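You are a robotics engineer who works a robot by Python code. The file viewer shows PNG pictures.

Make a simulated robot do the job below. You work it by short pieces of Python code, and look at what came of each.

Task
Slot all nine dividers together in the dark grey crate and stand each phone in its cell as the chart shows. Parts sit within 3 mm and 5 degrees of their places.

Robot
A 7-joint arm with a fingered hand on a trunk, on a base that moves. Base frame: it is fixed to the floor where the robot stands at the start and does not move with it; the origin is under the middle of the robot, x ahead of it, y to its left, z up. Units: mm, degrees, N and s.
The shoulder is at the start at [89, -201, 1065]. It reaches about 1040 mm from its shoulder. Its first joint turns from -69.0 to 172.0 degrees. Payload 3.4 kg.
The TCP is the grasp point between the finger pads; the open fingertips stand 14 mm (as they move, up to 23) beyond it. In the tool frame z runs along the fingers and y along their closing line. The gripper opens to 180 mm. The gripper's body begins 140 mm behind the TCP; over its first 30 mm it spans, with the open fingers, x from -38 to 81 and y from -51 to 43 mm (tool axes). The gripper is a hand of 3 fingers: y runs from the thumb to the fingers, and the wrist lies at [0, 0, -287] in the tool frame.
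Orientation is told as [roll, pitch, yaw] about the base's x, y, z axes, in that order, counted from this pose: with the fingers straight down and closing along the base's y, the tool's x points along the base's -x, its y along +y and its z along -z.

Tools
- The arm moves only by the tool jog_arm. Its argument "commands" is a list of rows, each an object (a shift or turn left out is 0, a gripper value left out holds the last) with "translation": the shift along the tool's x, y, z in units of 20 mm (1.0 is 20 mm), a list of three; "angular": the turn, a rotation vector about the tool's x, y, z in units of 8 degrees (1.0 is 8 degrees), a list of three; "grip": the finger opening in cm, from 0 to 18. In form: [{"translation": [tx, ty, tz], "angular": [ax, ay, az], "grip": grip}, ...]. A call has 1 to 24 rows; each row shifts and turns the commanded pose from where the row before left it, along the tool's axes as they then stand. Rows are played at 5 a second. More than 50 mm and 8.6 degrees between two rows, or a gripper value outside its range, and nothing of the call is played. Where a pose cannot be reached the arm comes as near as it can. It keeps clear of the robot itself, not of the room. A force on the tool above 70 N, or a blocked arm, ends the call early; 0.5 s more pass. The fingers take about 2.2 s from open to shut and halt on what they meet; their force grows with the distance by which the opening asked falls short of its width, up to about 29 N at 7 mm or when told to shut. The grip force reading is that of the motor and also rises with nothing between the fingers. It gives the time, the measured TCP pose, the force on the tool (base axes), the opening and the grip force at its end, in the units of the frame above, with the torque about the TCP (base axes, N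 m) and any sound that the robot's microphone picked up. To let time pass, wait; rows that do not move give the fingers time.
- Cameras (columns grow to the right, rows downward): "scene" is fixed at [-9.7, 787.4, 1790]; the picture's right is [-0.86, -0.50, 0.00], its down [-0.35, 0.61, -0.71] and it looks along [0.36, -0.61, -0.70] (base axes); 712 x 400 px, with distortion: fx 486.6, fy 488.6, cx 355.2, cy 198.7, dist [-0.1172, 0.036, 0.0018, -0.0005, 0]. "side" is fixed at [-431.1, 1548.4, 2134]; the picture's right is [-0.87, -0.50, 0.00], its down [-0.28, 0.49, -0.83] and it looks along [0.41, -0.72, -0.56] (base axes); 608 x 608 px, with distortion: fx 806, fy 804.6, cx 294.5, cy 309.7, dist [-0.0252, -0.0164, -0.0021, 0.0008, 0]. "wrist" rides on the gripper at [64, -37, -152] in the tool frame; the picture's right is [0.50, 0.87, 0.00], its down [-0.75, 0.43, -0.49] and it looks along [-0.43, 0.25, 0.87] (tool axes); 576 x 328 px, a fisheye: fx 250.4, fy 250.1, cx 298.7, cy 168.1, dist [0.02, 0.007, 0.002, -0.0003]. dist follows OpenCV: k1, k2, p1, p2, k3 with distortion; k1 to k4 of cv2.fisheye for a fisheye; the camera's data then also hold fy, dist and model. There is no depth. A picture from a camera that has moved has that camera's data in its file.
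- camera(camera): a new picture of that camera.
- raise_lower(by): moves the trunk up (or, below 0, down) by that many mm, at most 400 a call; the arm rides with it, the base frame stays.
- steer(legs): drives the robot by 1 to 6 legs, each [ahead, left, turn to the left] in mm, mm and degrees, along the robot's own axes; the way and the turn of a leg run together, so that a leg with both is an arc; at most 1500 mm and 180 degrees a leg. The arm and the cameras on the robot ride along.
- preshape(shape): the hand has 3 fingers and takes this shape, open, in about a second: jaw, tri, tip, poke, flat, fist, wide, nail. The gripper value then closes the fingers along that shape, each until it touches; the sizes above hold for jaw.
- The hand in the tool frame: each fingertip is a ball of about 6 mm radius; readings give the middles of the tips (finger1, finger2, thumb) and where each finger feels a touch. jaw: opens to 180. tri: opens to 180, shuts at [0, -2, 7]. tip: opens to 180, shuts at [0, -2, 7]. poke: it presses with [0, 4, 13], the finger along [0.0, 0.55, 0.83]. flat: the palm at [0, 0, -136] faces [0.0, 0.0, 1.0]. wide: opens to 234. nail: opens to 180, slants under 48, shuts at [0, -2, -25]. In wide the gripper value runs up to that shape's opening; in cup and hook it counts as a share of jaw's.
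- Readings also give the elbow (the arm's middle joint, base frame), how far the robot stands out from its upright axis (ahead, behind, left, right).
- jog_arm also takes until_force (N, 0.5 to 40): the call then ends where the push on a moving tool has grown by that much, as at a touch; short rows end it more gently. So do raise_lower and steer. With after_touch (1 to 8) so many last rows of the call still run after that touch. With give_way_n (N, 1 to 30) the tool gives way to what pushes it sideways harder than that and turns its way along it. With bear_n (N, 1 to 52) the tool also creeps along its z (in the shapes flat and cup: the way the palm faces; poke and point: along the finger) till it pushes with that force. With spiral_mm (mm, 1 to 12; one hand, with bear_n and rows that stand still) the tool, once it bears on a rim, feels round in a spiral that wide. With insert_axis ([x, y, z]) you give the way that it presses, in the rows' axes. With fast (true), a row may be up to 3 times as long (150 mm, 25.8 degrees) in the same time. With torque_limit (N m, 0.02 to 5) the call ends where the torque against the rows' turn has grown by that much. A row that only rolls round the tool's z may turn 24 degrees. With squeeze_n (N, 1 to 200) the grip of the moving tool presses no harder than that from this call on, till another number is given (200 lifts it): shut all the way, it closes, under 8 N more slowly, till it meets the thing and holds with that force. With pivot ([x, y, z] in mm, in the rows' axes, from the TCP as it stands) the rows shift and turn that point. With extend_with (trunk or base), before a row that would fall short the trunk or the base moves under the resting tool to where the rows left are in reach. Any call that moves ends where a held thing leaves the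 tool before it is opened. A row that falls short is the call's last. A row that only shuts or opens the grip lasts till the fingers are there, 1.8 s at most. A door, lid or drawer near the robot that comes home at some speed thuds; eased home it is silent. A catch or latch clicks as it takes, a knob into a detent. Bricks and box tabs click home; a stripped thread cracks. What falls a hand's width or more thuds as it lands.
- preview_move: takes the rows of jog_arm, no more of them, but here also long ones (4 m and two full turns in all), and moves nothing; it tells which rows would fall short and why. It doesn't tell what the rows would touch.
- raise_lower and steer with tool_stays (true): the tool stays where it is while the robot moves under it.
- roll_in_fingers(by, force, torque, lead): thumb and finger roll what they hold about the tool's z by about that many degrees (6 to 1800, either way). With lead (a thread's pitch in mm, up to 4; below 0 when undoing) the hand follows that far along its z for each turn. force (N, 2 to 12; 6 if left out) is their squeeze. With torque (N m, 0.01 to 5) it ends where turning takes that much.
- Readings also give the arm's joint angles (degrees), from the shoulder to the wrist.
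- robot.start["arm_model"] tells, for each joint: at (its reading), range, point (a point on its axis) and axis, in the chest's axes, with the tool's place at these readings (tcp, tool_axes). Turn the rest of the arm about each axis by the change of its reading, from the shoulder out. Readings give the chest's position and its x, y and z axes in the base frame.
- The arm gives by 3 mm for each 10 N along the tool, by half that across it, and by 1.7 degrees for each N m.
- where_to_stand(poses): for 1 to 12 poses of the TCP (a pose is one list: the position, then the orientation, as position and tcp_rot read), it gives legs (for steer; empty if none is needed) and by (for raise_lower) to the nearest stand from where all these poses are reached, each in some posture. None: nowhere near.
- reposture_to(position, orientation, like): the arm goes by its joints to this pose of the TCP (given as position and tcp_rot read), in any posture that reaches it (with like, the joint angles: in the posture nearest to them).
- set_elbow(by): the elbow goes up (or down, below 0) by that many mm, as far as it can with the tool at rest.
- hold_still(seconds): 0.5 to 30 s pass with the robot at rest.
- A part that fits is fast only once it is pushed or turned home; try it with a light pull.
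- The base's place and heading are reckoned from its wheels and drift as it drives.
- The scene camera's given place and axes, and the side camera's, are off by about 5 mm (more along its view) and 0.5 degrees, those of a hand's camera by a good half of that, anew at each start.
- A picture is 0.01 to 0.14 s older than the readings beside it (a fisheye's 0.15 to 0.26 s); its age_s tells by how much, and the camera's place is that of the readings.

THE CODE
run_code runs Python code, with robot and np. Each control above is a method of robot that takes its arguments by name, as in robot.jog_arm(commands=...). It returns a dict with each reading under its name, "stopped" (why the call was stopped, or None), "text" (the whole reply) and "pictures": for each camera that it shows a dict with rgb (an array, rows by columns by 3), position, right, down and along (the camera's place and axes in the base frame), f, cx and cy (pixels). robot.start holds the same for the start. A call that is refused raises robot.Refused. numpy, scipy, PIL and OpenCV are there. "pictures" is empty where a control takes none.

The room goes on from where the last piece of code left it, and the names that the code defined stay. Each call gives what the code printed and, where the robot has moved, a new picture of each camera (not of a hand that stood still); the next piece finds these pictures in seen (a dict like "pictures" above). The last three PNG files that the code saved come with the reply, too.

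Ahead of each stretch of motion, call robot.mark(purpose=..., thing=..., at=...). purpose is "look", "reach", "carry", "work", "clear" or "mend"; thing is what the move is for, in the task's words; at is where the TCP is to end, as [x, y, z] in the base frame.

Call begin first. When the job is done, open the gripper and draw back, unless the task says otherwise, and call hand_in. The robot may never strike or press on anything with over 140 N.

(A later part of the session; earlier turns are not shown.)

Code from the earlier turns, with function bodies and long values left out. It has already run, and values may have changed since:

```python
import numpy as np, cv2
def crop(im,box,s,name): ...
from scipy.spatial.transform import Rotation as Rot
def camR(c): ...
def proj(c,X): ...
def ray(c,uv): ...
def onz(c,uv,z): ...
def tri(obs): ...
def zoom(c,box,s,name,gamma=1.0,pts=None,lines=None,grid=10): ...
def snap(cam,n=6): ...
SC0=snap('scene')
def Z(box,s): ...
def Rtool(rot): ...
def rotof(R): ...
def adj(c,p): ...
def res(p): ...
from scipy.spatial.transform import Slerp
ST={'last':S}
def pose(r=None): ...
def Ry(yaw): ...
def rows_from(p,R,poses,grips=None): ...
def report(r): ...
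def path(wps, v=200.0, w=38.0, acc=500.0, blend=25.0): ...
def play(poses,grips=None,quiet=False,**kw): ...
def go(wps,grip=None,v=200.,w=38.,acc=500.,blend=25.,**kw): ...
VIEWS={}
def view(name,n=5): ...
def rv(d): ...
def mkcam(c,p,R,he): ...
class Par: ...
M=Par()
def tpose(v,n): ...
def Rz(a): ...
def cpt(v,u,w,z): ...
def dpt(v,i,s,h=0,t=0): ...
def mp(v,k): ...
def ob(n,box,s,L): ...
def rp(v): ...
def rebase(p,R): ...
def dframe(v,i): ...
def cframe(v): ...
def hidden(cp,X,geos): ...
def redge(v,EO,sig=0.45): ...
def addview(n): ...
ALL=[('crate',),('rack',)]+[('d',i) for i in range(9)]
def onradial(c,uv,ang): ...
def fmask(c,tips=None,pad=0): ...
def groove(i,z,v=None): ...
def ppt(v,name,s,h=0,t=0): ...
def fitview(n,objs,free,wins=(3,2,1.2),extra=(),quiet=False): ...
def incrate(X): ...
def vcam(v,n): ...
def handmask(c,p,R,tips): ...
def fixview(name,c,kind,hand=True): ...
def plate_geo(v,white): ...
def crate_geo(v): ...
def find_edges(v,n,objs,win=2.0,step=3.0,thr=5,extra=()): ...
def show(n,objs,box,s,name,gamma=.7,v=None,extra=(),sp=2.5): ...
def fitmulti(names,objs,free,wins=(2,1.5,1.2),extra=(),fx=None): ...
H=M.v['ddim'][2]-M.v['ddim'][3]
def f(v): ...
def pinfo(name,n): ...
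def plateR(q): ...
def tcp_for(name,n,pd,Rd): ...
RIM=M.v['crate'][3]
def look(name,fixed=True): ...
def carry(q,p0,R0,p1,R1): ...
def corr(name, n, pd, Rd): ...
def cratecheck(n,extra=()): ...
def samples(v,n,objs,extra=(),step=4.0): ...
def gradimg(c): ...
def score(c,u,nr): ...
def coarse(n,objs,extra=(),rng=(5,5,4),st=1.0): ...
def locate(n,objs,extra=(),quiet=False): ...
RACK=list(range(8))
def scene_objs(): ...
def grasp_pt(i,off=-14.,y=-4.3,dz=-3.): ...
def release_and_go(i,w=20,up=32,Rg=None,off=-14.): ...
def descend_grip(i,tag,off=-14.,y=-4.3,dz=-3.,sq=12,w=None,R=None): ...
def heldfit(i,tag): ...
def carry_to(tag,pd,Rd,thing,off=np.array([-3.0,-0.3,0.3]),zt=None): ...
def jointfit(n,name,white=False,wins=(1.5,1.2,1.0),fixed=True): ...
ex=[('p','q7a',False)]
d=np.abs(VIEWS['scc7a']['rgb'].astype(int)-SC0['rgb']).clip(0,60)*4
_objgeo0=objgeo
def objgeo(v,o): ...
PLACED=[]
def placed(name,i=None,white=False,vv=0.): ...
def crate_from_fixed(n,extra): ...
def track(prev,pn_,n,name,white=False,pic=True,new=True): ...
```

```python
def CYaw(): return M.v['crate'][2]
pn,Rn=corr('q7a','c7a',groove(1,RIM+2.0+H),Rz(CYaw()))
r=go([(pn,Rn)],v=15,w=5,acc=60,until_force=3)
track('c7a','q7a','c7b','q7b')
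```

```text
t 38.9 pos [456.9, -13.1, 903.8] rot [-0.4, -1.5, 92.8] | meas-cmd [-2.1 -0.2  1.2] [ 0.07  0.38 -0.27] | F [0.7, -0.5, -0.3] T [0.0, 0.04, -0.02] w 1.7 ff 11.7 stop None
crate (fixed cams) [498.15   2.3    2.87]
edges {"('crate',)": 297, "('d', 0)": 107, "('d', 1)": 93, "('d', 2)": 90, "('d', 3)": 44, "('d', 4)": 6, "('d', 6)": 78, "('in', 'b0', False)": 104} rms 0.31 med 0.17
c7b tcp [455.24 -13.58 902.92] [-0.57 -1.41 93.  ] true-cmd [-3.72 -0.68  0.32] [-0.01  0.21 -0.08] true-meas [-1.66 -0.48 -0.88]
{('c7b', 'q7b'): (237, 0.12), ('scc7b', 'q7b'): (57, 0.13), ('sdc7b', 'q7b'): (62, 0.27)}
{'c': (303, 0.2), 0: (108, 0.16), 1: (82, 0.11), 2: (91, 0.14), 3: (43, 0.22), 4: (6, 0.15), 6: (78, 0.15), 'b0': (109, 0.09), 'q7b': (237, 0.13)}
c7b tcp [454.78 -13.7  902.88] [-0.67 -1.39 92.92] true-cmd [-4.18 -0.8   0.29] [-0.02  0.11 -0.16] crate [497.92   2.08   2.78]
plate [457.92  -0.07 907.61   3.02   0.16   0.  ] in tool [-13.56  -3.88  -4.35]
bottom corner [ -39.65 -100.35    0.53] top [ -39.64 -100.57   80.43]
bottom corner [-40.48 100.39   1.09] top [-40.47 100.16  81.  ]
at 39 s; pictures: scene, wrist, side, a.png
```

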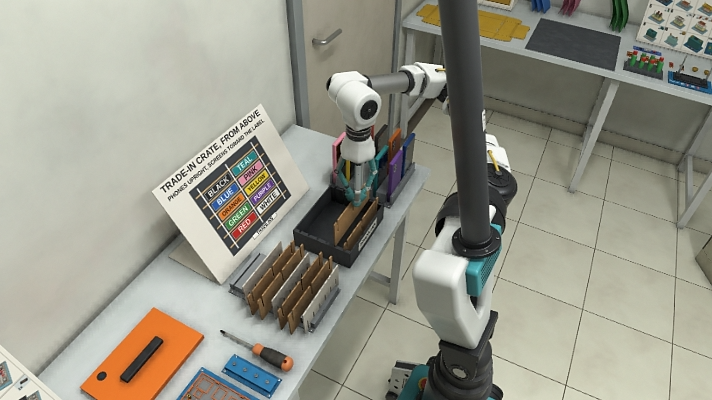

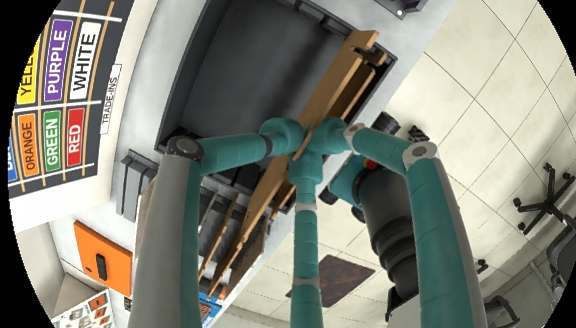

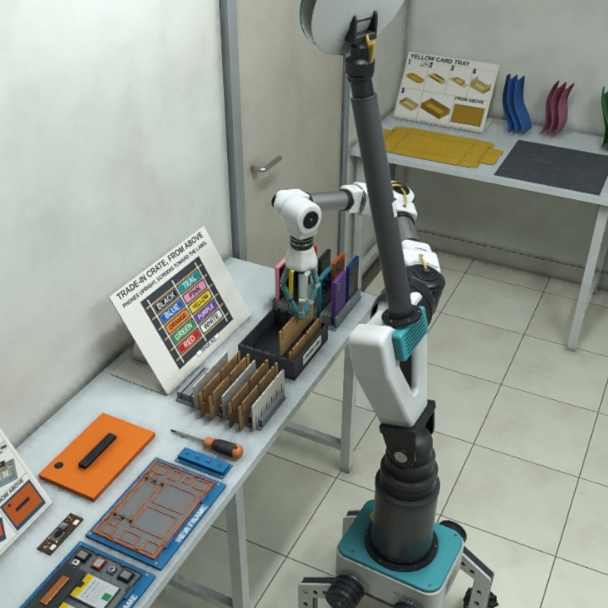

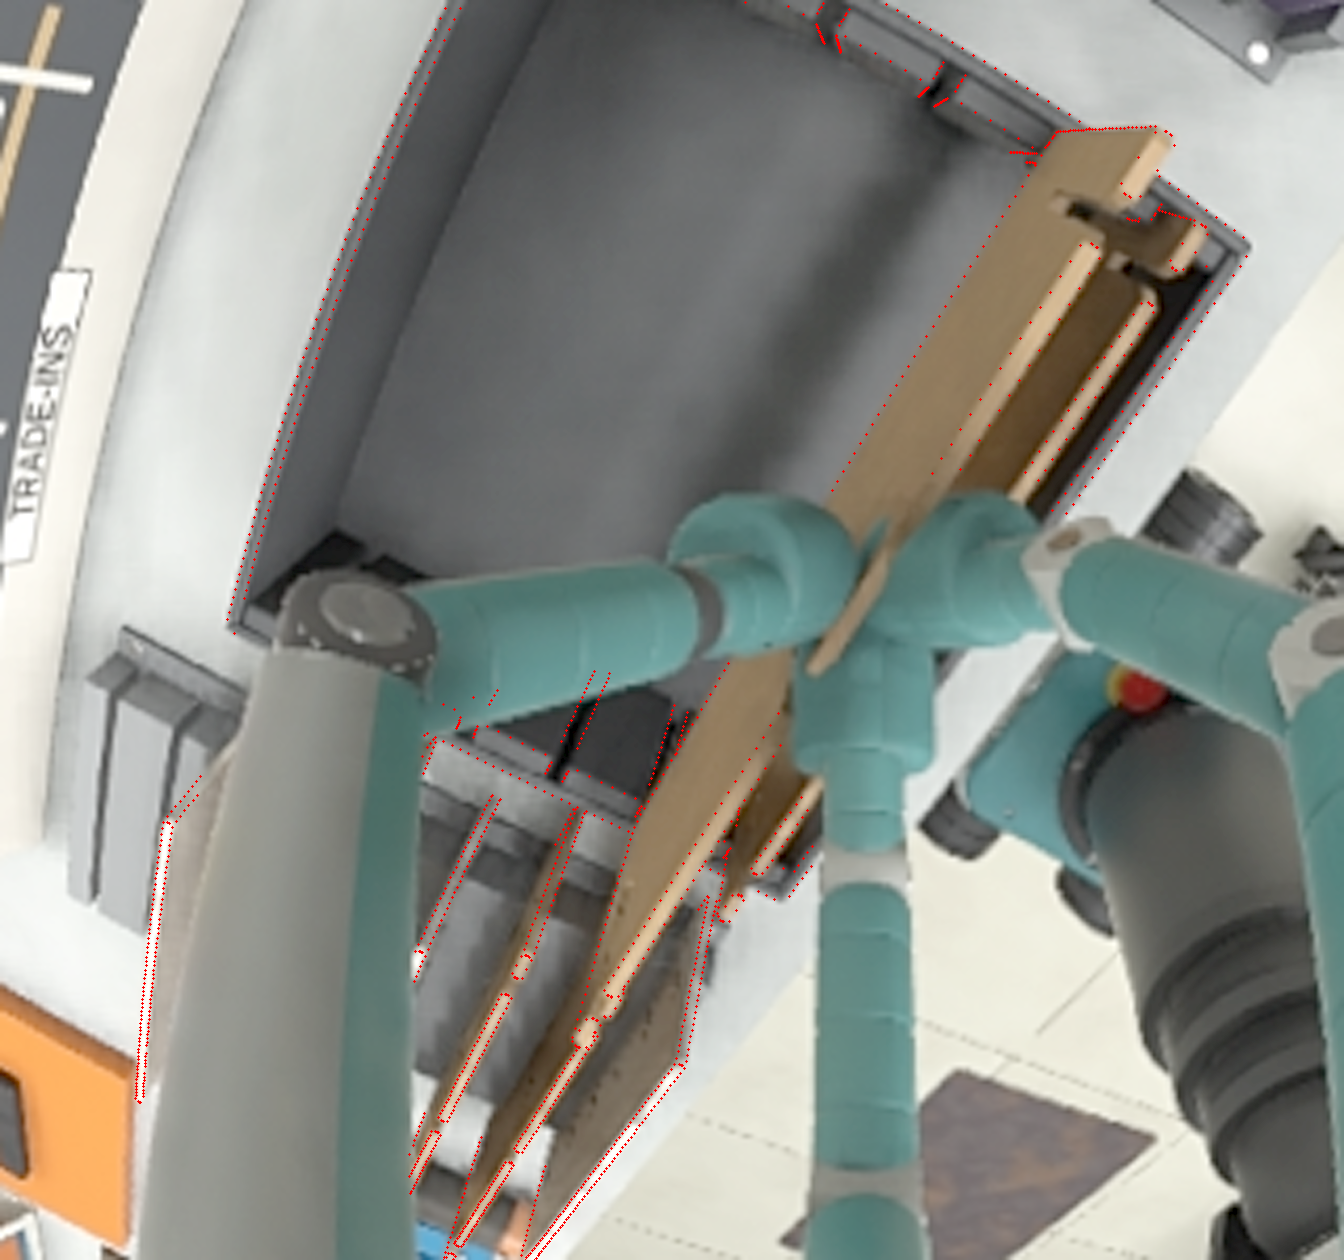

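```python
def enter(name,n,pd,Rd,depth=9,f=2.5):
    pd=np.array(pd); pd[2]=M.v[name][2]
    pn,Rn=corr(name,n,pd,Rd)
    return play([(pn,Rn)]+[(pn+[0,0,-depth*k],Rn) for k in(.15,.45,.8,1)],until_force=f)
r=enter('q7b','c7b',groove(1,0),Rz(CYaw()))
track('c7b','q7b','c7c','q7c')
```

```text
t 40.5 pos [455.6, -12.0, 898.2] rot [-0.4, -1.5, 92.8] | meas-cmd [-2.5  0.7  4.6] [ 0.23  0.39 -0.04] | F [-0.3, -0.3, 0.5] T [0.03, 0.02, 0.0] w 1.3 ff 12.0 stop stopped in row 5: the force on the tool changed by as much as was asked; the commanded pose now lies on the row's line, as far along as the tool got
crate (fixed cams) [497.97   3.1    2.81]
edges {"('crate',)": 302, "('d', 0)": 103, "('d', 1)": 92, "('d', 2)": 85, "('d', 3)": 41, "('d', 4)": 2, "('d', 6)": 80, "('in', 'b0', False)": 108} rms 0.32 med 0.14
c7c tcp [454.23 -12.42 898.6 ] [-0.59 -1.53 92.99] true-cmd [-3.88  0.32  4.97] [0.27 0.21 0.14] true-meas [-1.37 -0.42  0.4 ]
{('c7c', 'q7c'): (242, 0.11), ('scc7c', 'q7c'): (62, 0.17), ('sdc7c', 'q7c'): (62, 0.32)}
{'c': (306, 0.21), 0: (103, 0.17), 1: (82, 0.12), 2: (85, 0.14), 3: (43, 0.18), 4: (4, 0.14), 6: (83, 0.16), 'b0': (111, 0.1), 'q7c': (241, 0.11)}
c7c tcp [453.99 -12.23 898.93] [-0.63 -1.42 92.94] true-cmd [-4.12  0.51  5.3 ] [0.16 0.16 0.09] crate [497.76   3.03   2.62]
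plate [457.47   1.08 903.77   3.     1.3    0.41] in tool [-13.24  -4.21  -4.46]
bottom corner [-40.27 -98.63  -5.28] top [ -39.68 -100.44   74.6 ]
bottom corner [-41.56 102.05  -0.73] top [-40.98 100.24  79.15]
at 40 s; pictures: scene, wrist, side, a.png
```

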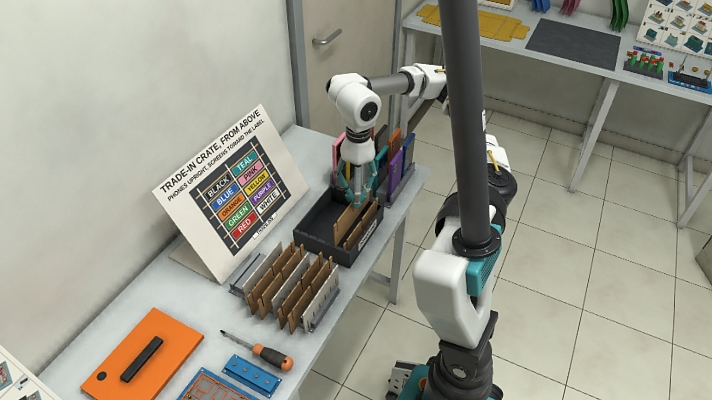

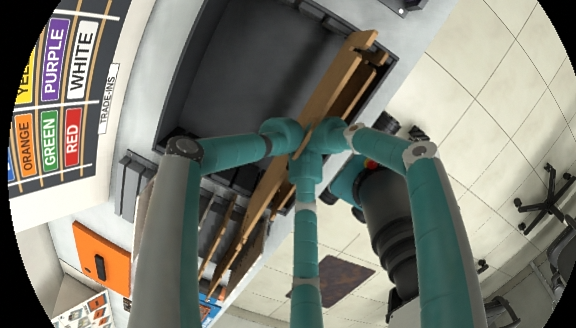

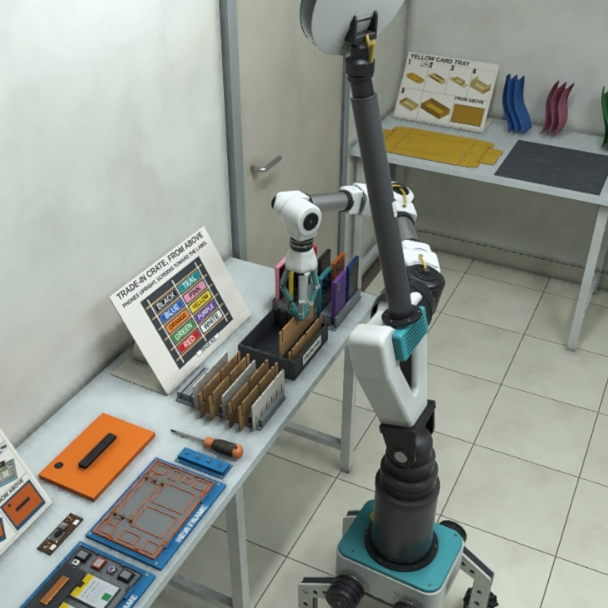

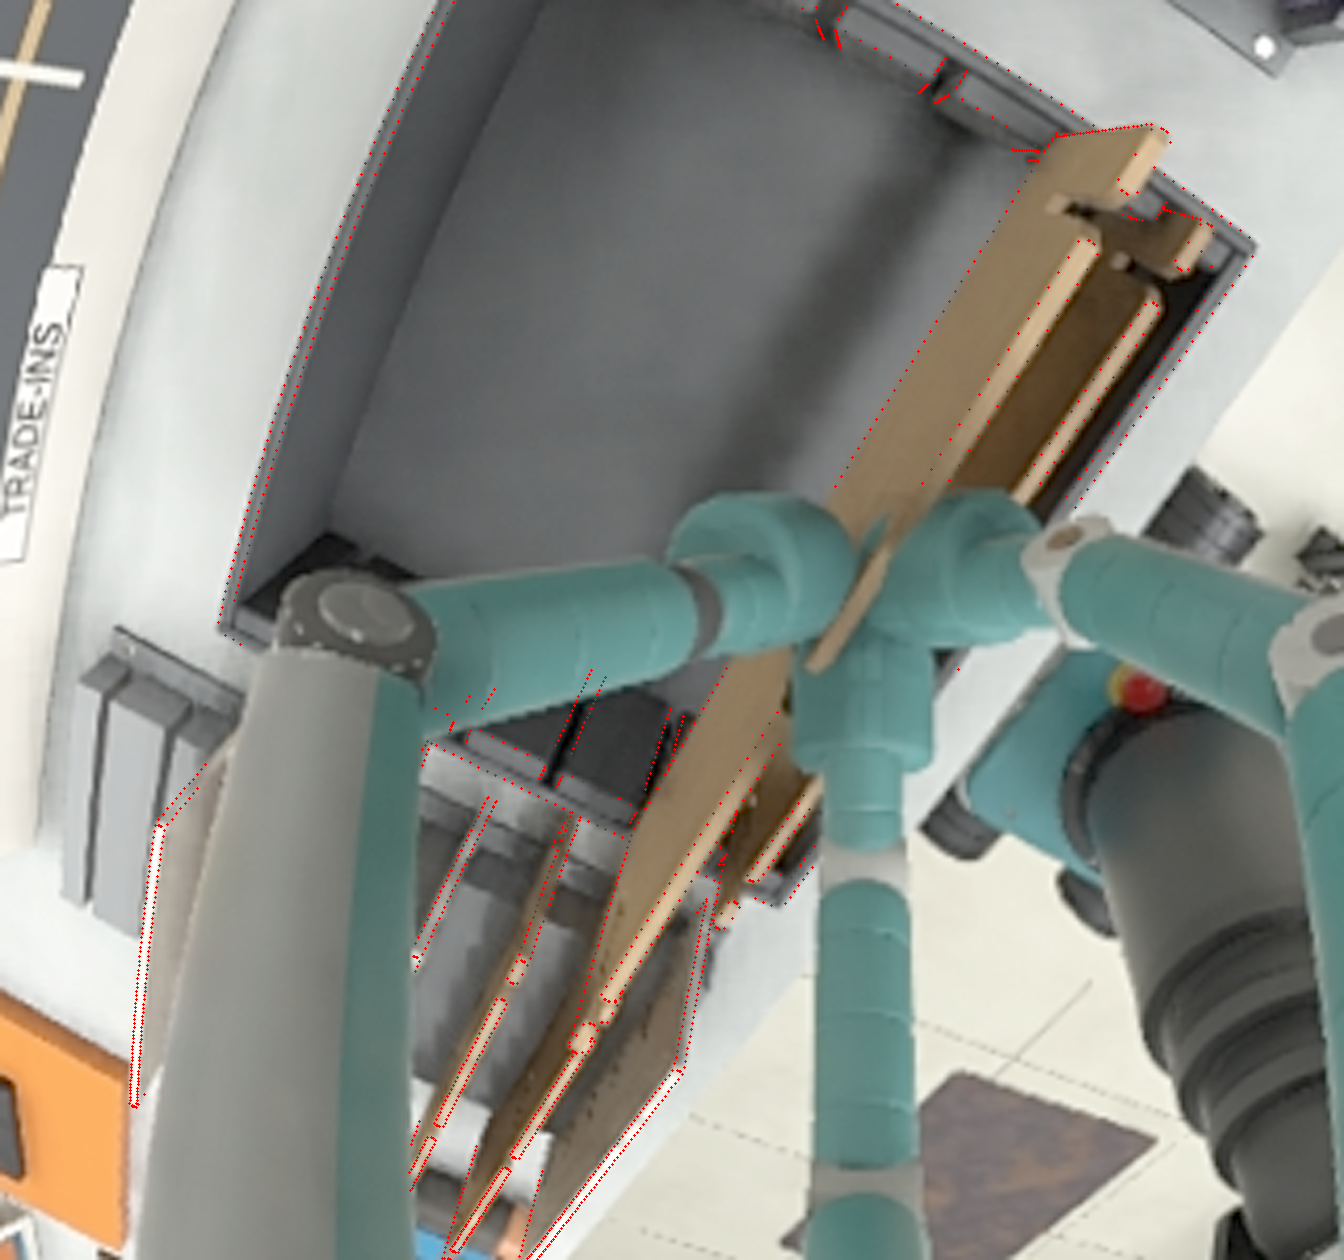

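```python
def resync(n):
    # after a force stop the commanded height is where the tool got to
    ST['p'][2]=tpose(M.v,n)[0][2]-0.3; VIEWS[n]['cp']=ST['p'].copy()
resync('c7c')
robot.mark(purpose='mend',thing='brown divider 2',at=[454.5,-13.5,888])
p,R=ST['p'],ST['R']
pn,Rn=corr('q7c','c7c',groove(1,RIM-3+H)+np.array([0,-0.2,0]),Rz(CYaw()))
print(p,pn,rotof(R),rotof(Rn))
mid=Slerp([0,1],Rot.from_matrix([R,Rn]))(.4).as_matrix()
r=play([(p+[0.2,-1.0,1.0],R),(p+[0.3,-1.6,1.0],mid),(pn+[0,0,.5],Rn),(pn+[0,0,-2],Rn),(pn+[0,0,-5.5],Rn),(pn+[0,0,-8],Rn)],until_force=2.5)
track('c7c','q7c','c7d','q7d')
```

```text
[458.11271325 -12.74039576 898.63237584] [457.54514339 -12.94623993 898.92782036] [-0.77841507 -1.25217032 92.84743249] [-1.1954709   0.04539226 92.47771039]
t 42.5 pos [456.5, -14.0, 892.9] rot [-1.1, -0.2, 92.3] | meas-cmd [-1.  -1.1  2. ] [ 0.24  0.11 -0.18] | F [-0.5, 0.5, -0.3] T [0.02, 0.0, 0.02] w 1.3 ff 12.0 stop None
crate (fixed cams) [497.96   2.95   2.72]
edges {"('crate',)": 327, "('d', 0)": 104, "('d', 1)": 99, "('d', 2)": 83, "('d', 3)": 37, "('d', 4)": 1, "('d', 6)": 84, "('in', 'b0', False)": 126} rms 0.3 med 0.15
c7d tcp [454.9  -14.47 892.57] [-1.24 -0.21 92.48] true-cmd [-2.64 -1.52  1.65] [ 0.26 -0.03  0.  ] true-meas [-1.6  -0.47 -0.33]
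{('c7d', 'q7d'): (261, 0.12), ('scc7d', 'q7d'): (60, 0.2), ('sdc7d', 'q7d'): (59, 0.37)}
{'c': (338, 0.2), 0: (104, 0.12), 1: (93, 0.11), 2: (85, 0.18), 3: (37, 0.29), 4: (1, 0.14), 6: (83, 0.14), 'b0': (124, 0.09), 'q7d': (260, 0.12)}
c7d tcp [454.69 -14.39 892.61] [-1.23 -0.2  92.42] true-cmd [-2.86 -1.44  1.68] [ 0.24 -0.02 -0.06] crate [497.74   2.95   2.61]
plate [457.89  -0.85 898.01   2.59   1.22   0.11] in tool [-13.41  -3.89  -5.27]
bottom corner [ -40.17 -100.62  -10.91] top [ -40.02 -102.33   68.97]
bottom corner [-40.1  100.07  -6.63] top [-39.95  98.36  73.26]
at 43 s; pictures: scene, wrist, side, a.png
```

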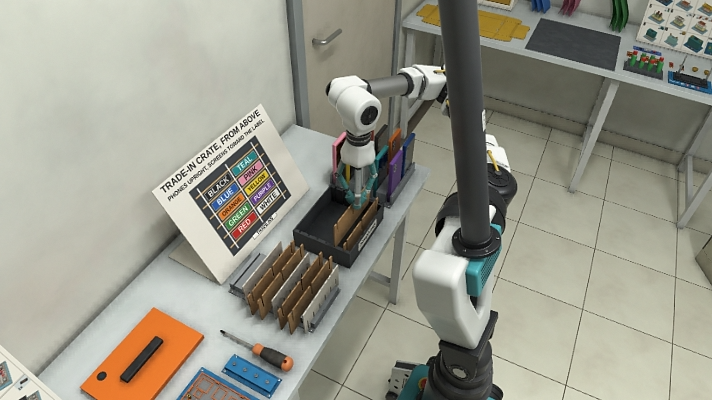

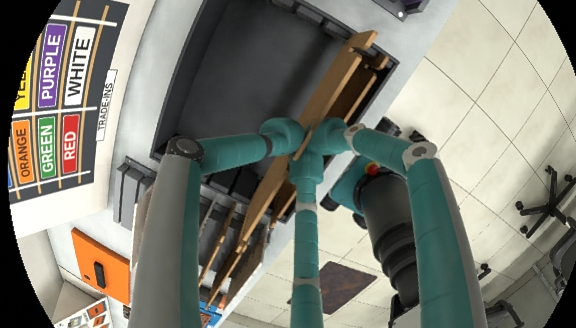

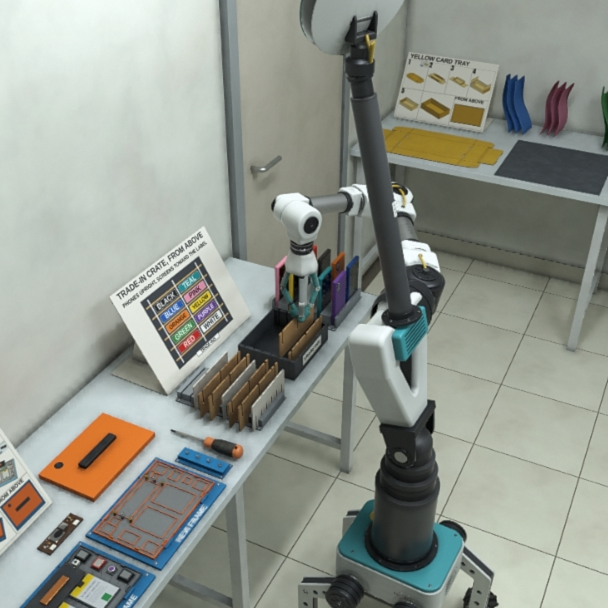

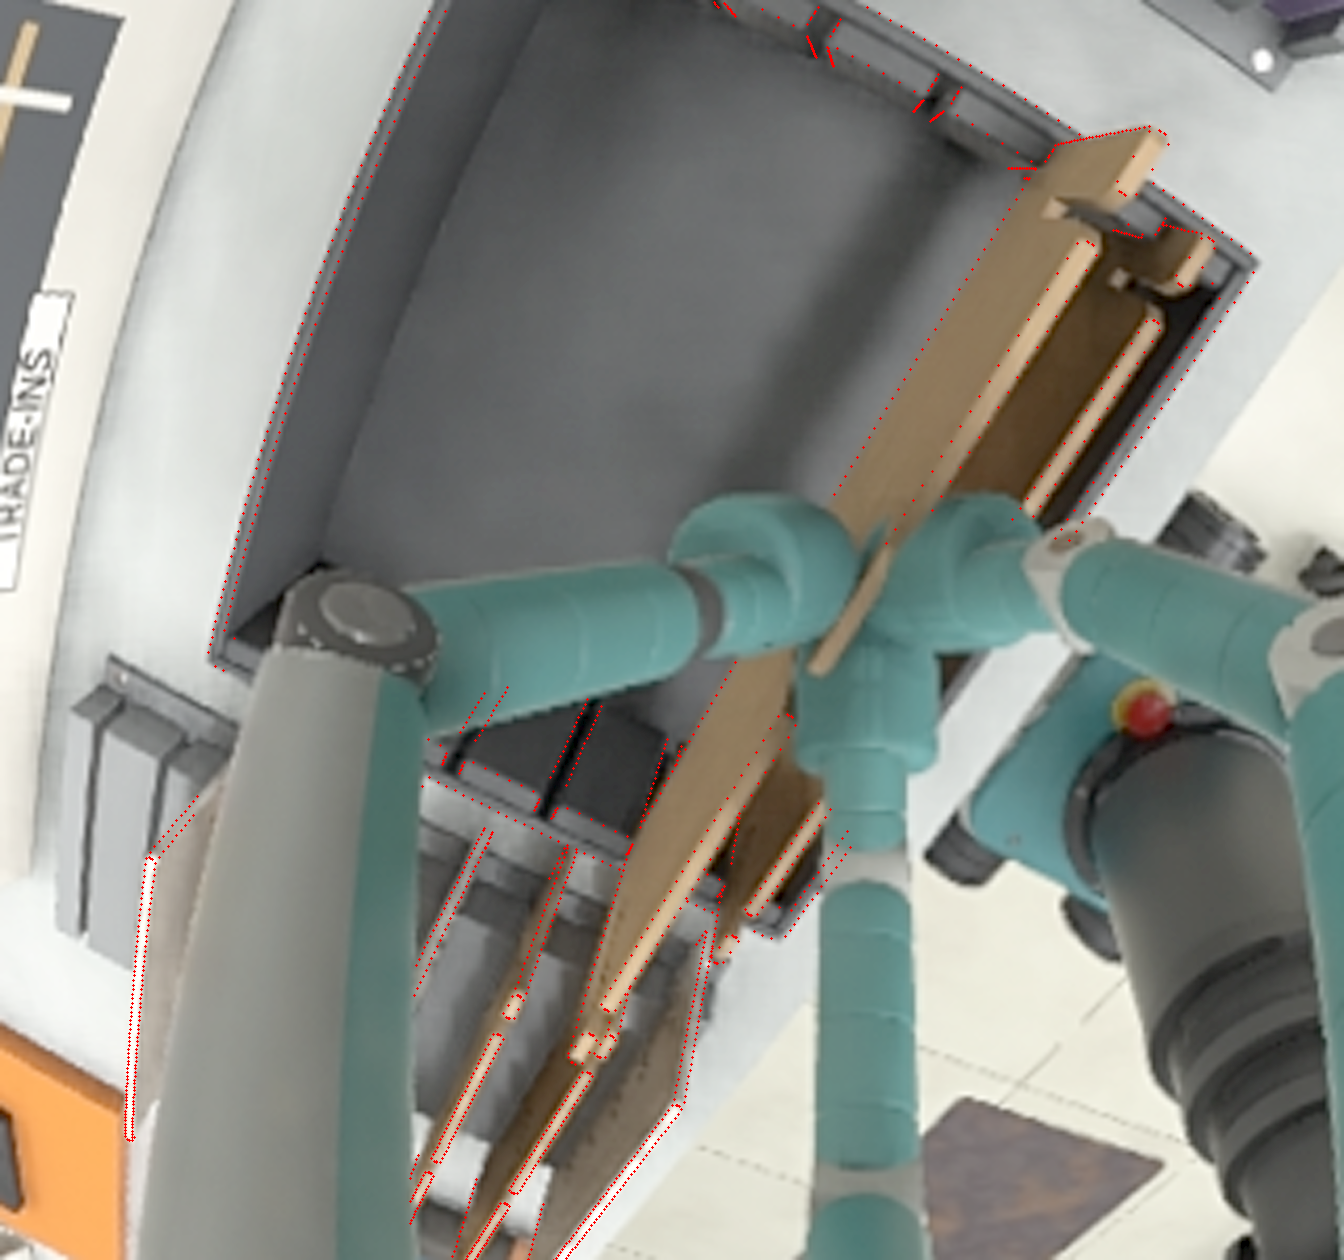

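```python
UB=0.3
def gtarget(i,z): return groove(i,z)+Rz(CYaw())@np.array([UB,0,0])
def seat(name,n,pd,Rd,f=4,over=1.5):
    pd=np.array(pd); pd[2]=M.v[name][2]-5
    pn,Rn=corr(name,n,pd,Rd); dz=pd[2]-(RIM+21.0)+over
    robot.mark(purpose='carry',thing='divider into the crate',at=(pn-[0,0,dz]).round(1).tolist())
    return go([(pn,Rn),(pn-[0,0,dz],Rn)],v=25,w=5,acc=150,blend=2,until_force=f)
r=seat('q7d','c7d',gtarget(1,0),Rz(CYaw()))
track('c7d','q7d','c7e','q7e')
if r['stopped']: resync('c7e')
```

```text
t 45.6 pos [457.1, -13.2, 844.7] rot [-1.2, 1.2, 92.3] | meas-cmd [ 0.2 -2.1  5.1] [ 0.06  0.11 -0.2 ] | F [0.0, 1.8, 1.6] T [-0.01, 0.02, 0.0] w 1.5 ff 11.8 stop stopped in row 12: the force on the tool changed by as much as was asked; the commanded pose now lies on the row's line, as far along as the tool got
crate (fixed cams) [498.03   3.05   2.83]
edges {"('crate',)": 358, "('d', 0)": 76, "('d', 1)": 89, "('d', 2)": 57, "('d', 3)": 11, "('d', 5)": 37, "('d', 6)": 129, "('in', 'b0', False)": 164} rms 0.32 med 0.18
c7e tcp [454.92 -13.13 843.63] [-1.38  1.28 92.53] true-cmd [-1.99 -2.02  4.04] [-0.01 -0.07  0.04] true-meas [-2.18  0.07 -1.07]
{('c7e', 'q7e'): (241, 0.09), ('scc7e', 'q7e'): (29, 0.17), ('sdc7e', 'q7e'): (21, 0.36)}
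{'c': (384, 0.2), 0: (76, 0.17), 1: (89, 0.13), 2: (57, 0.16), 3: (11, 0.37), 5: (37, 0.16), 6: (129, 0.13), 'b0': (169, 0.1), 'q7e': (241, 0.09)}
c7e tcp [454.74 -13.34 843.77] [-1.35  1.34 92.46] true-cmd [-2.17 -2.24  4.19] [-0.07 -0.05 -0.03] crate [497.98   2.65   2.61]
plate [457.75   0.48 849.49   2.74  -0.54  -0.2 ] in tool [-13.54  -3.74  -5.94]
bottom corner [ -39.78 -101.45  -56.36] top [ -40.06 -100.7    23.54]
bottom corner [-40.23  99.28 -58.25] top [-40.52 100.03  21.65]
at 46 s; pictures: scene, wrist, side, a.png
```

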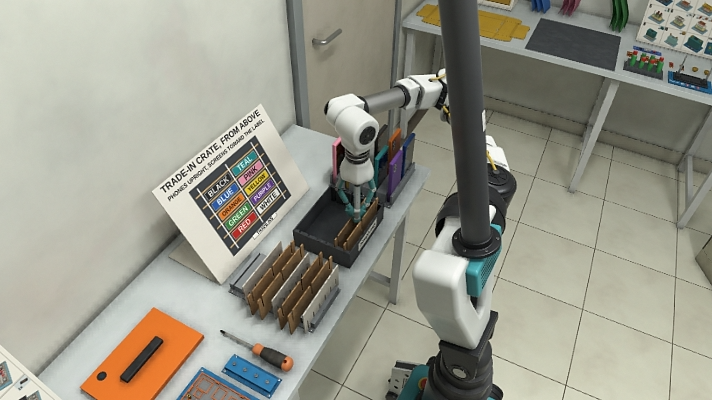

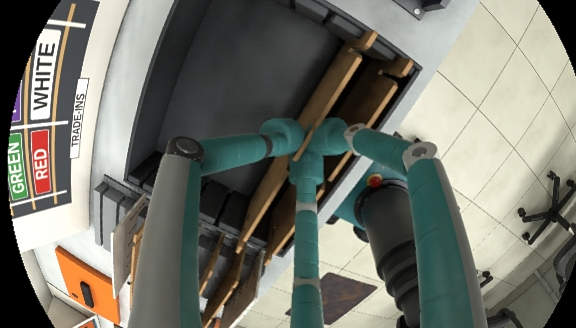

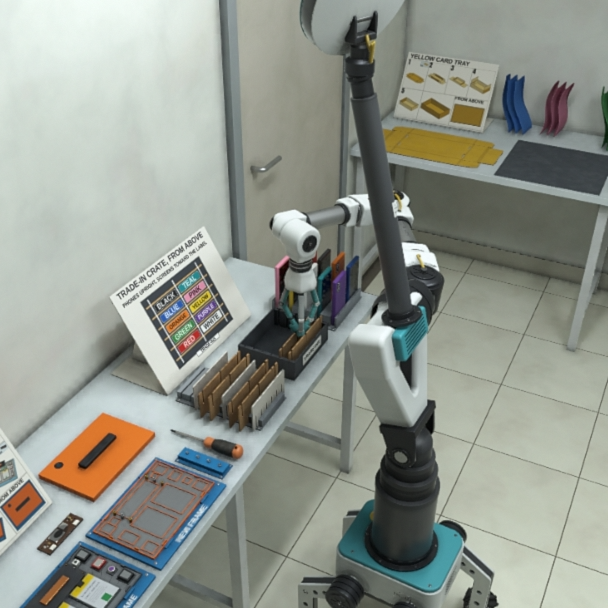

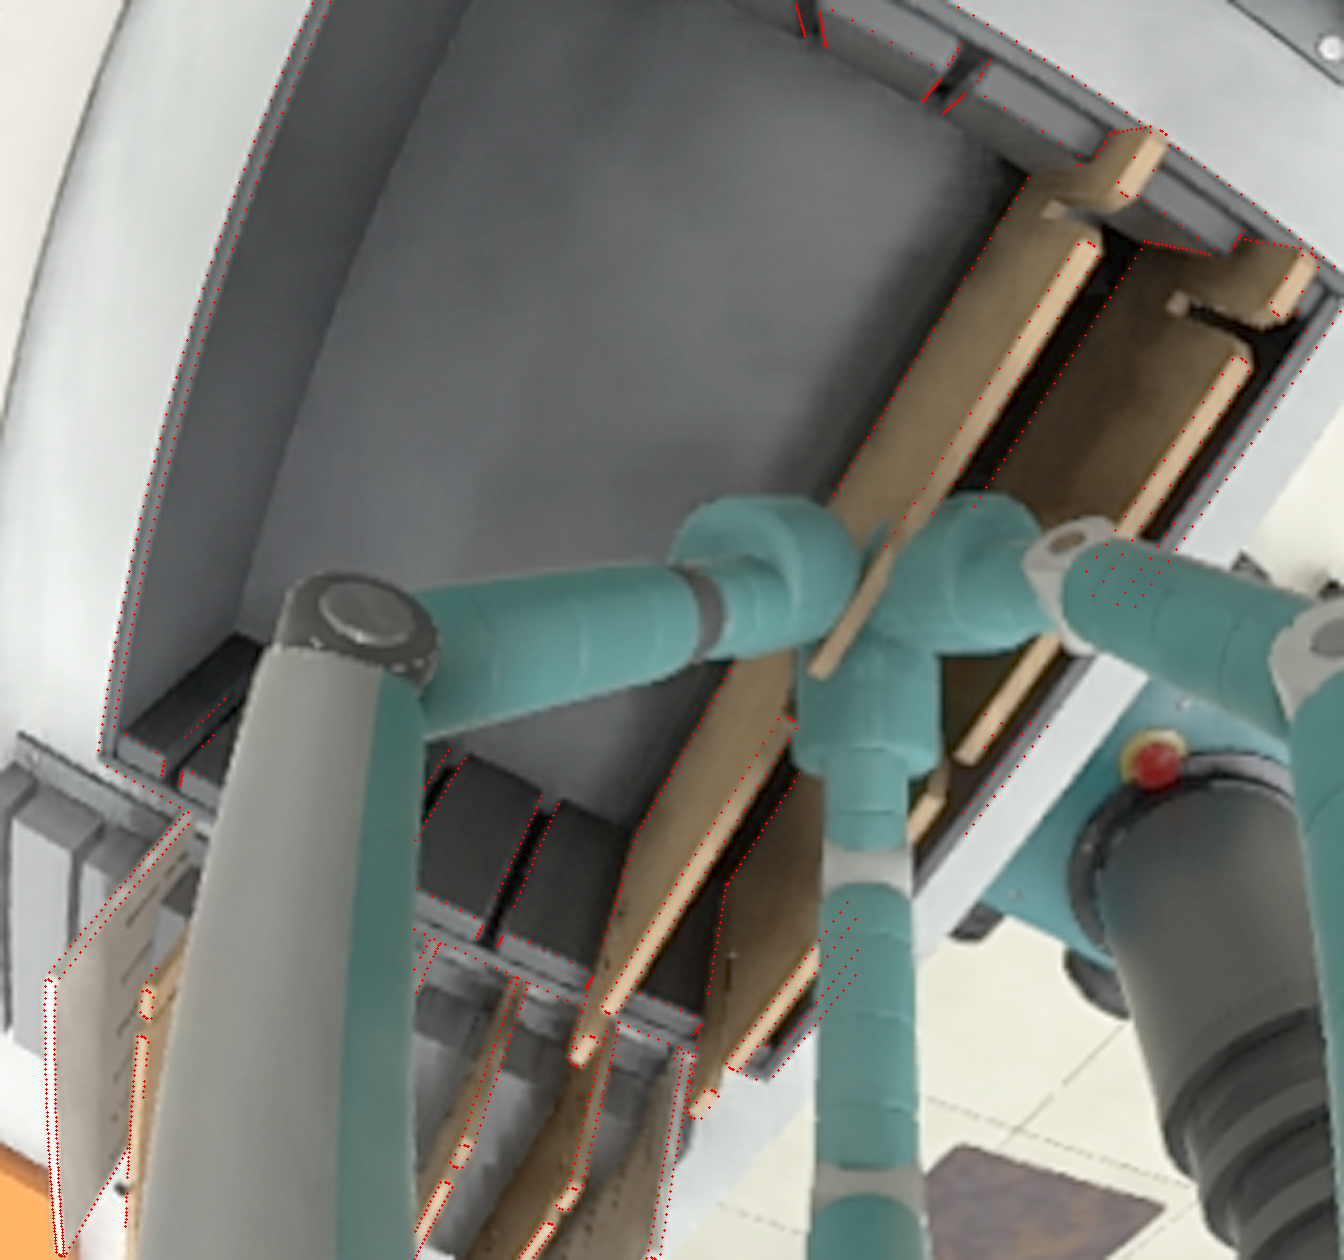

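```python
placed('b1',1)
OFF=np.array([-1.8,0.3,0.5])
r=release_and_go(5,w=17)
look('a5'); crate_from_fixed('a5',scene_objs()[1:]); locate('a5',scene_objs()); jointfit('a5',None)
for o_ in PLACED: print(o_[1],M.v[o_[1]].round(2))
show('a5',scene_objs(),(150,0,560,300),3.3,'a.png',.6)
```

```text
t 50.6 pos [538.0, 236.0, 871.9] rot [0.1, 0.0, 92.8] | meas-cmd [-2.2 -0.6  0.9] [-0.01  0.1  -0.2 ] | F [-0.4, 0.4, 0.6] T [0.01, 0.02, 0.0] w 16.7 ff 0.0 stop None
crate (fixed cams) [497.83   3.     2.61]
edges {"('crate',)": 158, "('d', 0)": 86, "('d', 1)": 143, "('d', 2)": 160, "('d', 3)": 88, "('d', 4)": 152, "('d', 5)": 224, "('d', 6)": 110, "('in', 'b0', False)": 75, "('in', 'b1', False)": 82} rms 0.24 med 0.12
a5 tcp [537.66 236.78 870.99] [ 0.02  0.06 92.83] true-cmd [-2.53  0.15 -0.01] [-0.06  0.02 -0.17] true-meas [-0.34  0.78 -0.91]
{'c': (157, 0.17), 0: (87, 0.08), 1: (143, 0.08), 2: (160, 0.05), 3: (88, 0.07), 4: (152, 0.1), 5: (224, 0.13), 6: (110, 0.18), 'b0': (75, 0.07), 'b1': (84, 0.07)}
a5 tcp [537.64 236.82 871.  ] [ 0.01  0.05 92.81] true-cmd [-2.55  0.19  0.  ] [-0.05  0.   -0.19] crate [497.98   3.16   2.72]
b0 [-68.69   0.88  21.72   0.02   0.02   0.  ]
b1 [-40.65   0.26  21.69   0.03   0.04  -0.22]
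at 51 s; pictures: scene, wrist, side, a.png
```

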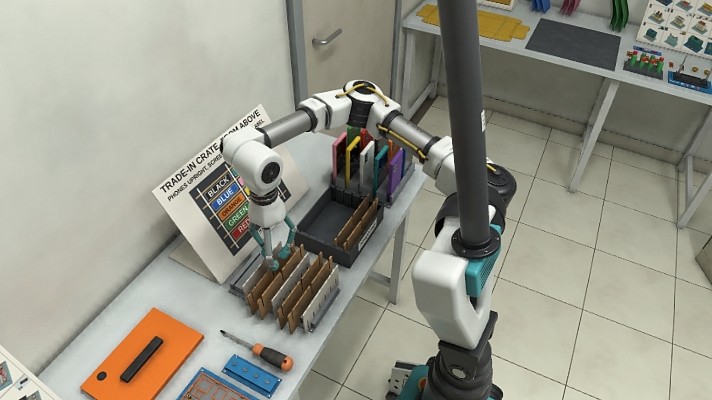

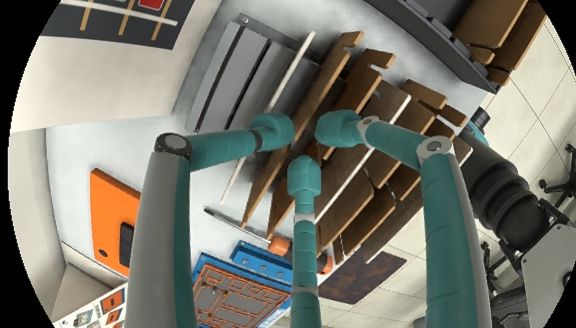

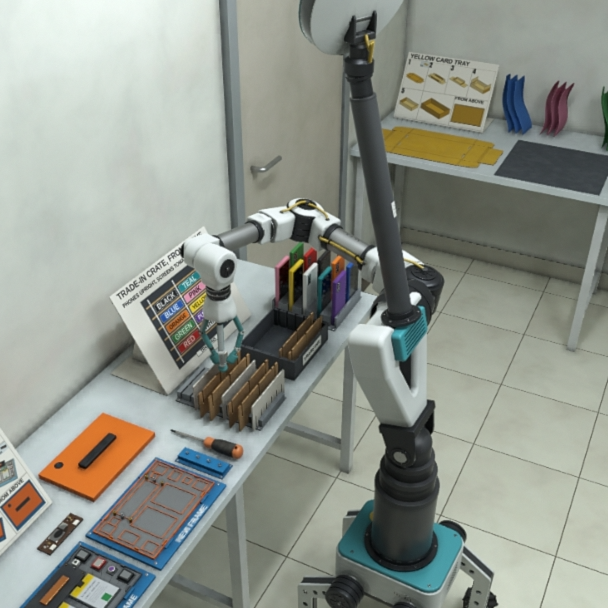

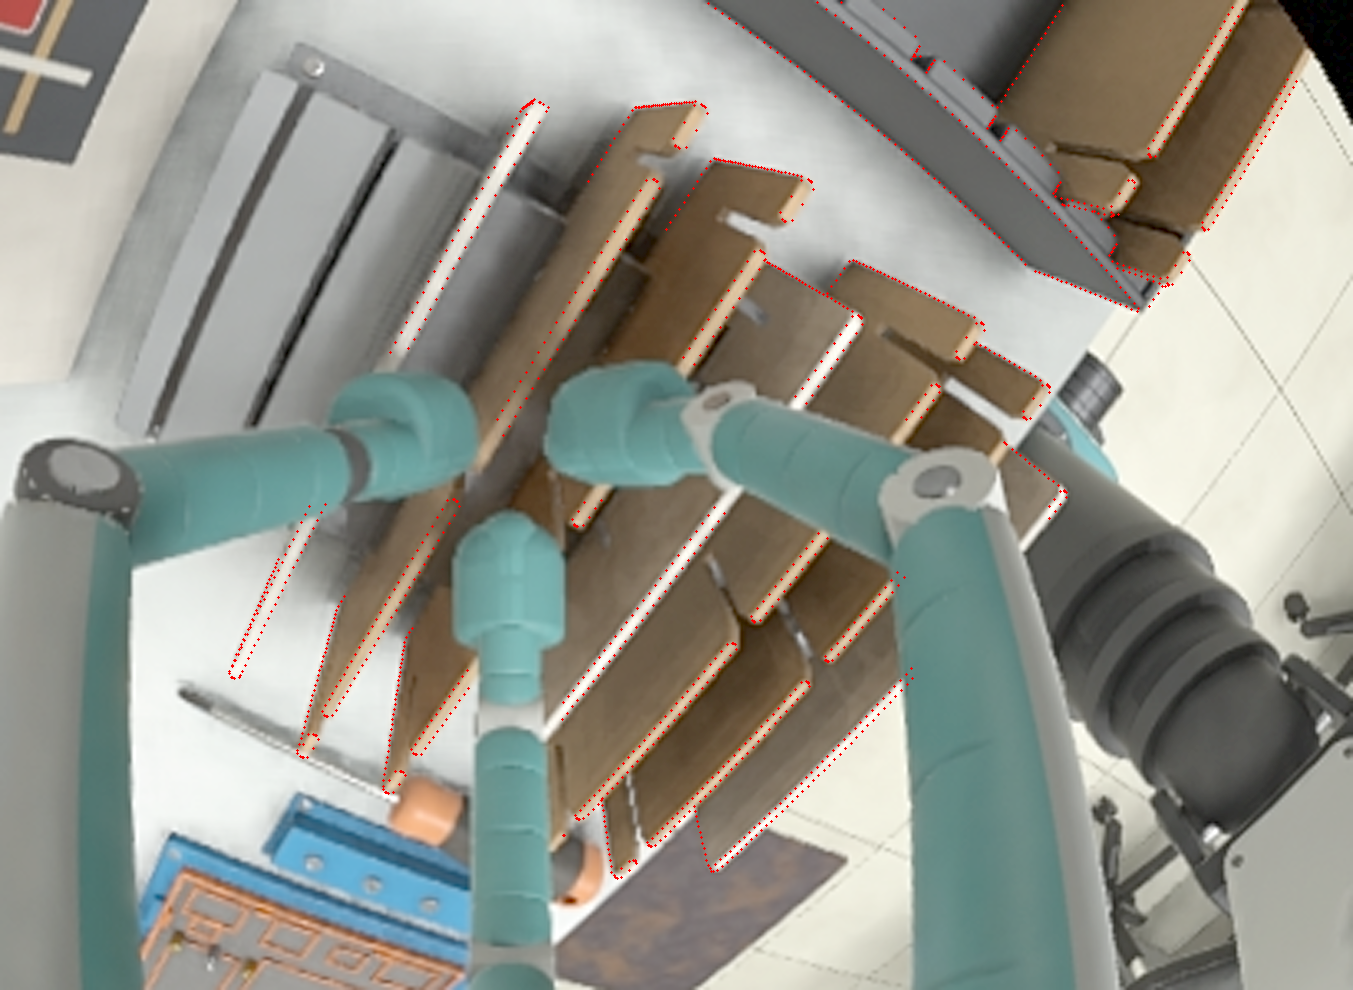

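```python
def descend_grip(i,tag,off=-14.,y=-4.0,dz=-3.,sq=12,w=None,R=None,k=.45):
    g=grasp_pt(i,off,y,dz); p,_=tpose(M.v,'a'+tag); e=p-ST['p']; R=ST['R'] if R is None else R
    t=g-e*np.array([k,1,0])
    r=go([([t[0],t[1],ST['p'][2]-6],R),(t,R)],grip=w,v=25,acc=200,blend=2,until_force=4)
    look('g'+tag,False); p,_=locate('g'+tag,scene_objs())
    if r['stopped']: return r
    d=grasp_pt(i,off,np.sign(y)*3.5 if y<0 else y,dz)-p; d[2]=0; d[1]=0; print('shift',d.round(2))
    if abs(d[0])<0.6: d[0]=0
    q=ST['p']+d
    r=play([(q,R)]*4,[None,0,0,0] if abs(d[0])>1 else [0,0,0,0],squeeze_n=sq); print(r['fingertips'],r.get('touch'))
    return r
r=descend_grip(5,'5',dz=-2.5)
if not r['stopped']: heldfit(5,'5')
zoom(VIEWS['h5' if not r['stopped'] else 'g5'],(200,0,440,260),4,'c.png',0.7)
```

```text
t 52.2 pos [538.5, 235.1, 846.3] rot [0.1, 0.0, 92.8] | meas-cmd [-1.3 -1.7  1.9] [-0.01  0.1  -0.2 ] | F [0.7, 0.2, 0.4] T [-0.01, -0.02, -0.03] w 16.7 ff 0.0 stop None
edges {"('crate',)": 159, "('d', 0)": 88, "('d', 1)": 148, "('d', 2)": 177, "('d', 3)": 93, "('d', 4)": 177, "('d', 5)": 245, "('d', 6)": 117, "('in', 'b0', False)": 59, "('in', 'b1', False)": 71} rms 0.22 med 0.1
g5 tcp [539.07 236.81 846.4 ] [-0.09 -0.06 92.84] true-cmd [-0.77  0.06  2.  ] [ 0.06 -0.08 -0.16] true-meas [0.57 1.71 0.1 ]
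shift [0.12 0.   0.  ]
t 53.9 pos [538.7, 237.0, 846.4] rot [0.1, 0.0, 92.8] | meas-cmd [-1.1  0.2  2. ] [-0.01  0.1  -0.2 ] | F [-0.5, 0.9, 0.8] T [-0.01, -0.01, 0.01] w 1.2 ff 11.6 stop None
[[3.4, 3.9, 6.0], [-4.5, 3.5, 6.2], [-0.1, -6.3, 7.3]] [[2.2, 2.0, 6.8], [-2.9, 1.7, 7.0], [-0.1, -3.1, 7.6]]
edges {"('crate',)": 157, "('d', 0)": 95, "('d', 1)": 157, "('d', 2)": 155, "('d', 3)": 80, "('d', 4)": 177, "('d', 6)": 116, "('in', 'b0', False)": 58, "('in', 'b1', False)": 73} rms 0.23 med 0.09
h5 tcp [538.74 236.81 844.79] [-0.12 -0.05 92.85] true-cmd [-1.1   0.05  0.38] [ 0.06 -0.12 -0.15] true-meas [ 0.04 -0.19 -1.61]
edges {"('p', 'q5', False)": 221} rms 0.23 med 0.11
plate [540.81 250.83 846.74   2.91  -0.11  -0.63] in tool [-13.9   -2.77  -1.94]
at 54 s; pictures: scene, wrist, side, c.png
```

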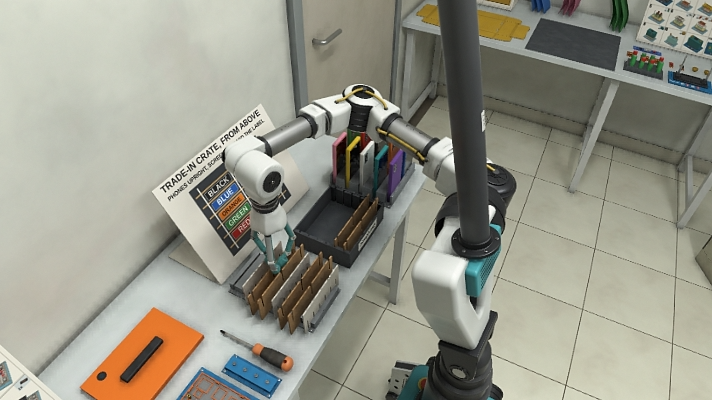

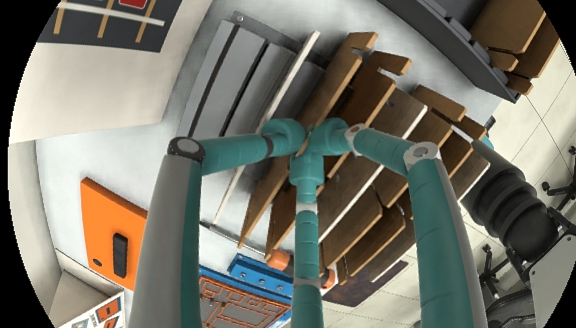

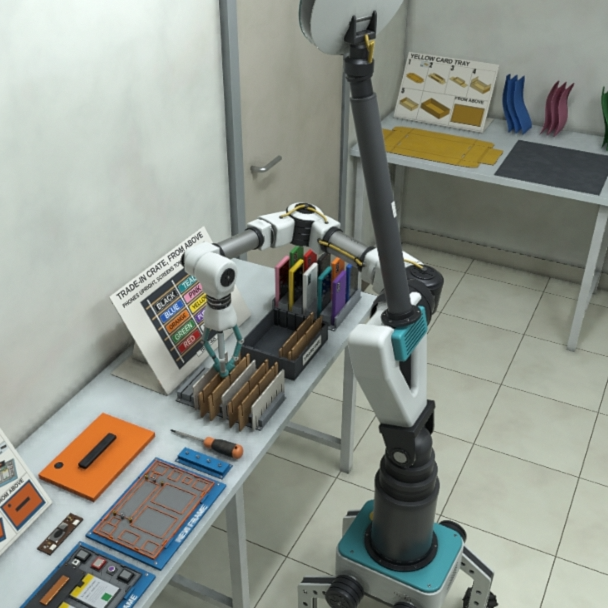

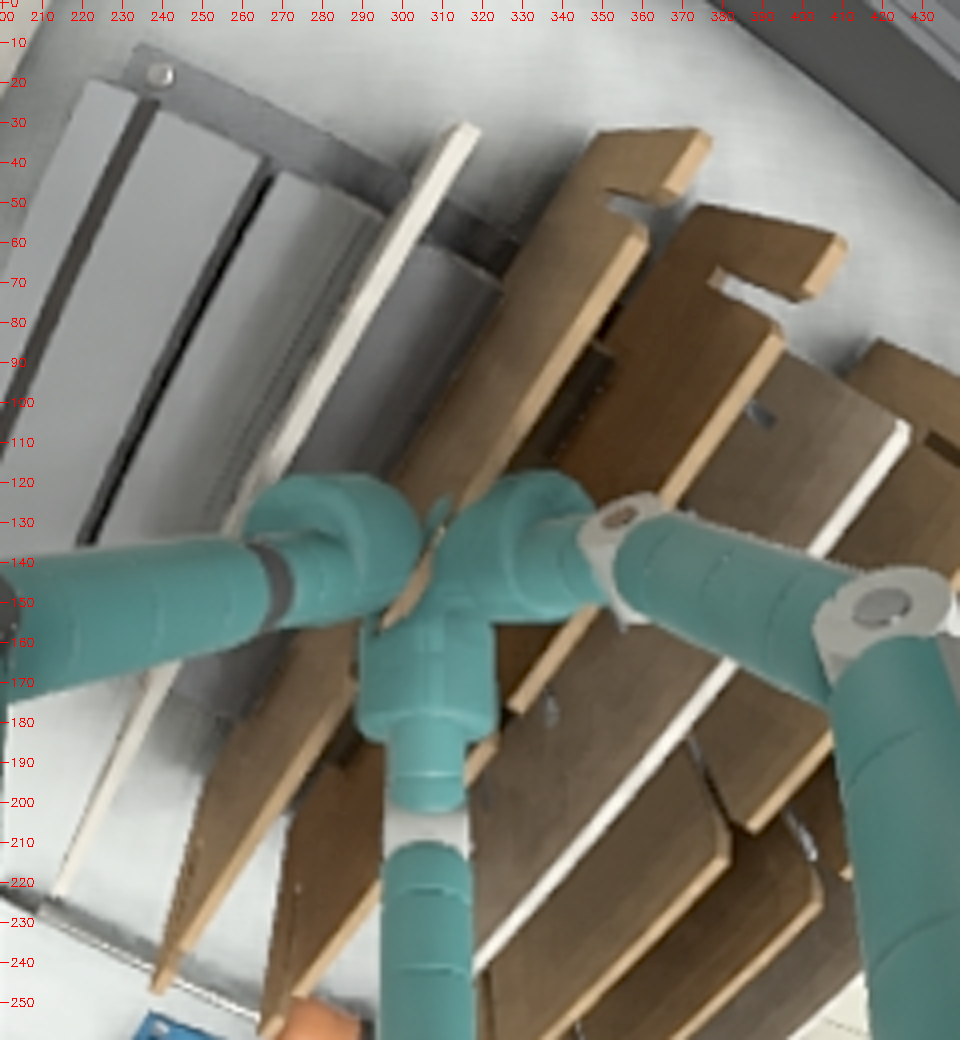

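```python
def carry_to(tag,pd,Rd,thing,off=np.array([-3.8,-0.7,0.8]),zt=None,sag=-1.2):
    n='h'+tag; q=M.v['q'+tag].copy(); p0,R0_=tpose(M.v,n)
    t=(q[:3]-p0)@R0_; t[1]=-3.6; q[:3]=p0+R0_@t; q[4]=sag; q[5]=0.5; M.add('tmp',q,1)
    pn,Rn=tcp_for('tmp',n,pd,Rd)
    Rc=Rn@R0_.T@ST['R']; pn=pn-off; p=ST['p']; z=zt or p[2]+97
    robot.mark(purpose='carry',thing=thing,at=pn.round(1).tolist())
    ps=path([([p[0],p[1],z],ST['R']),([pn[0],pn[1],z],Rc),(pn,Rc)],v=160,acc=220,blend=16)
    r=play(ps+[ps[-1]]); print(r['fingertips'],r.get('touch')); return r
r=carry_to('5',gtarget(2,RIM+6+H),Rz(CYaw()),'brown divider 3')
track('h5','q5','c5a','q5a')
```

```text
t 57.8 pos [484.1, -13.8, 912.6] rot [-0.2, -1.1, 92.8] | meas-cmd [-1.5 -3.   2.9] [-0.11  0.3  -0.  ] | F [-0.6, 0.3, -0.7] T [-0.01, -0.01, 0.03] w 1.5 ff 11.3 stop None
[[3.4, 3.9, 6.0], [-4.3, 3.0, 7.4], [0.1, -7.1, 7.5]] [[1.9, 0.8, 5.5], [-3.2, 1.3, 6.8], [-0.2, -3.3, 6.7]]
crate (fixed cams) [498.03   3.12   2.85]
edges {"('crate',)": 327, "('d', 0)": 91, "('d', 1)": 115, "('d', 2)": 73, "('d', 3)": 89, "('d', 4)": 49, "('in', 'b0', False)": 109, "('in', 'b1', False)": 103} rms 0.34 med 0.17
c5a tcp [484.37 -13.07 911.54] [-0.15 -0.94 93.  ] true-cmd [-1.18 -2.29  1.83] [-0.28  0.34  0.2 ] true-meas [ 0.27  0.73 -1.06]
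{('c5a', 'q5a'): (181, 0.31), ('scc5a', 'q5a'): (67, 0.2), ('sdc5a', 'q5a'): (61, 0.3)}
{'c': (332, 0.18), 0: (93, 0.17), 1: (116, 0.12), 2: (79, 0.1), 3: (89, 0.15), 4: (50, 0.15), 'b0': (110, 0.08), 'b1': (106, 0.09), 'q5a': (162, 0.27)}
c5a tcp [484.13 -12.96 911.68] [-0.2  -0.91 92.95] true-cmd [-1.42 -2.19  1.97] [-0.31  0.28  0.14] crate [498.02   3.19   2.65]
plate [486.5    1.41 914.14   2.54  -0.09   0.29] in tool [-14.27  -3.11  -2.23]
bottom corner [ -12.2  -101.73    7.5 ] top [ -11.79 -101.61   87.41]
bottom corner [-11.78  99.     7.19] top [-11.38  99.13  87.1 ]
at 58 s; pictures: scene, wrist, side, a.png
```

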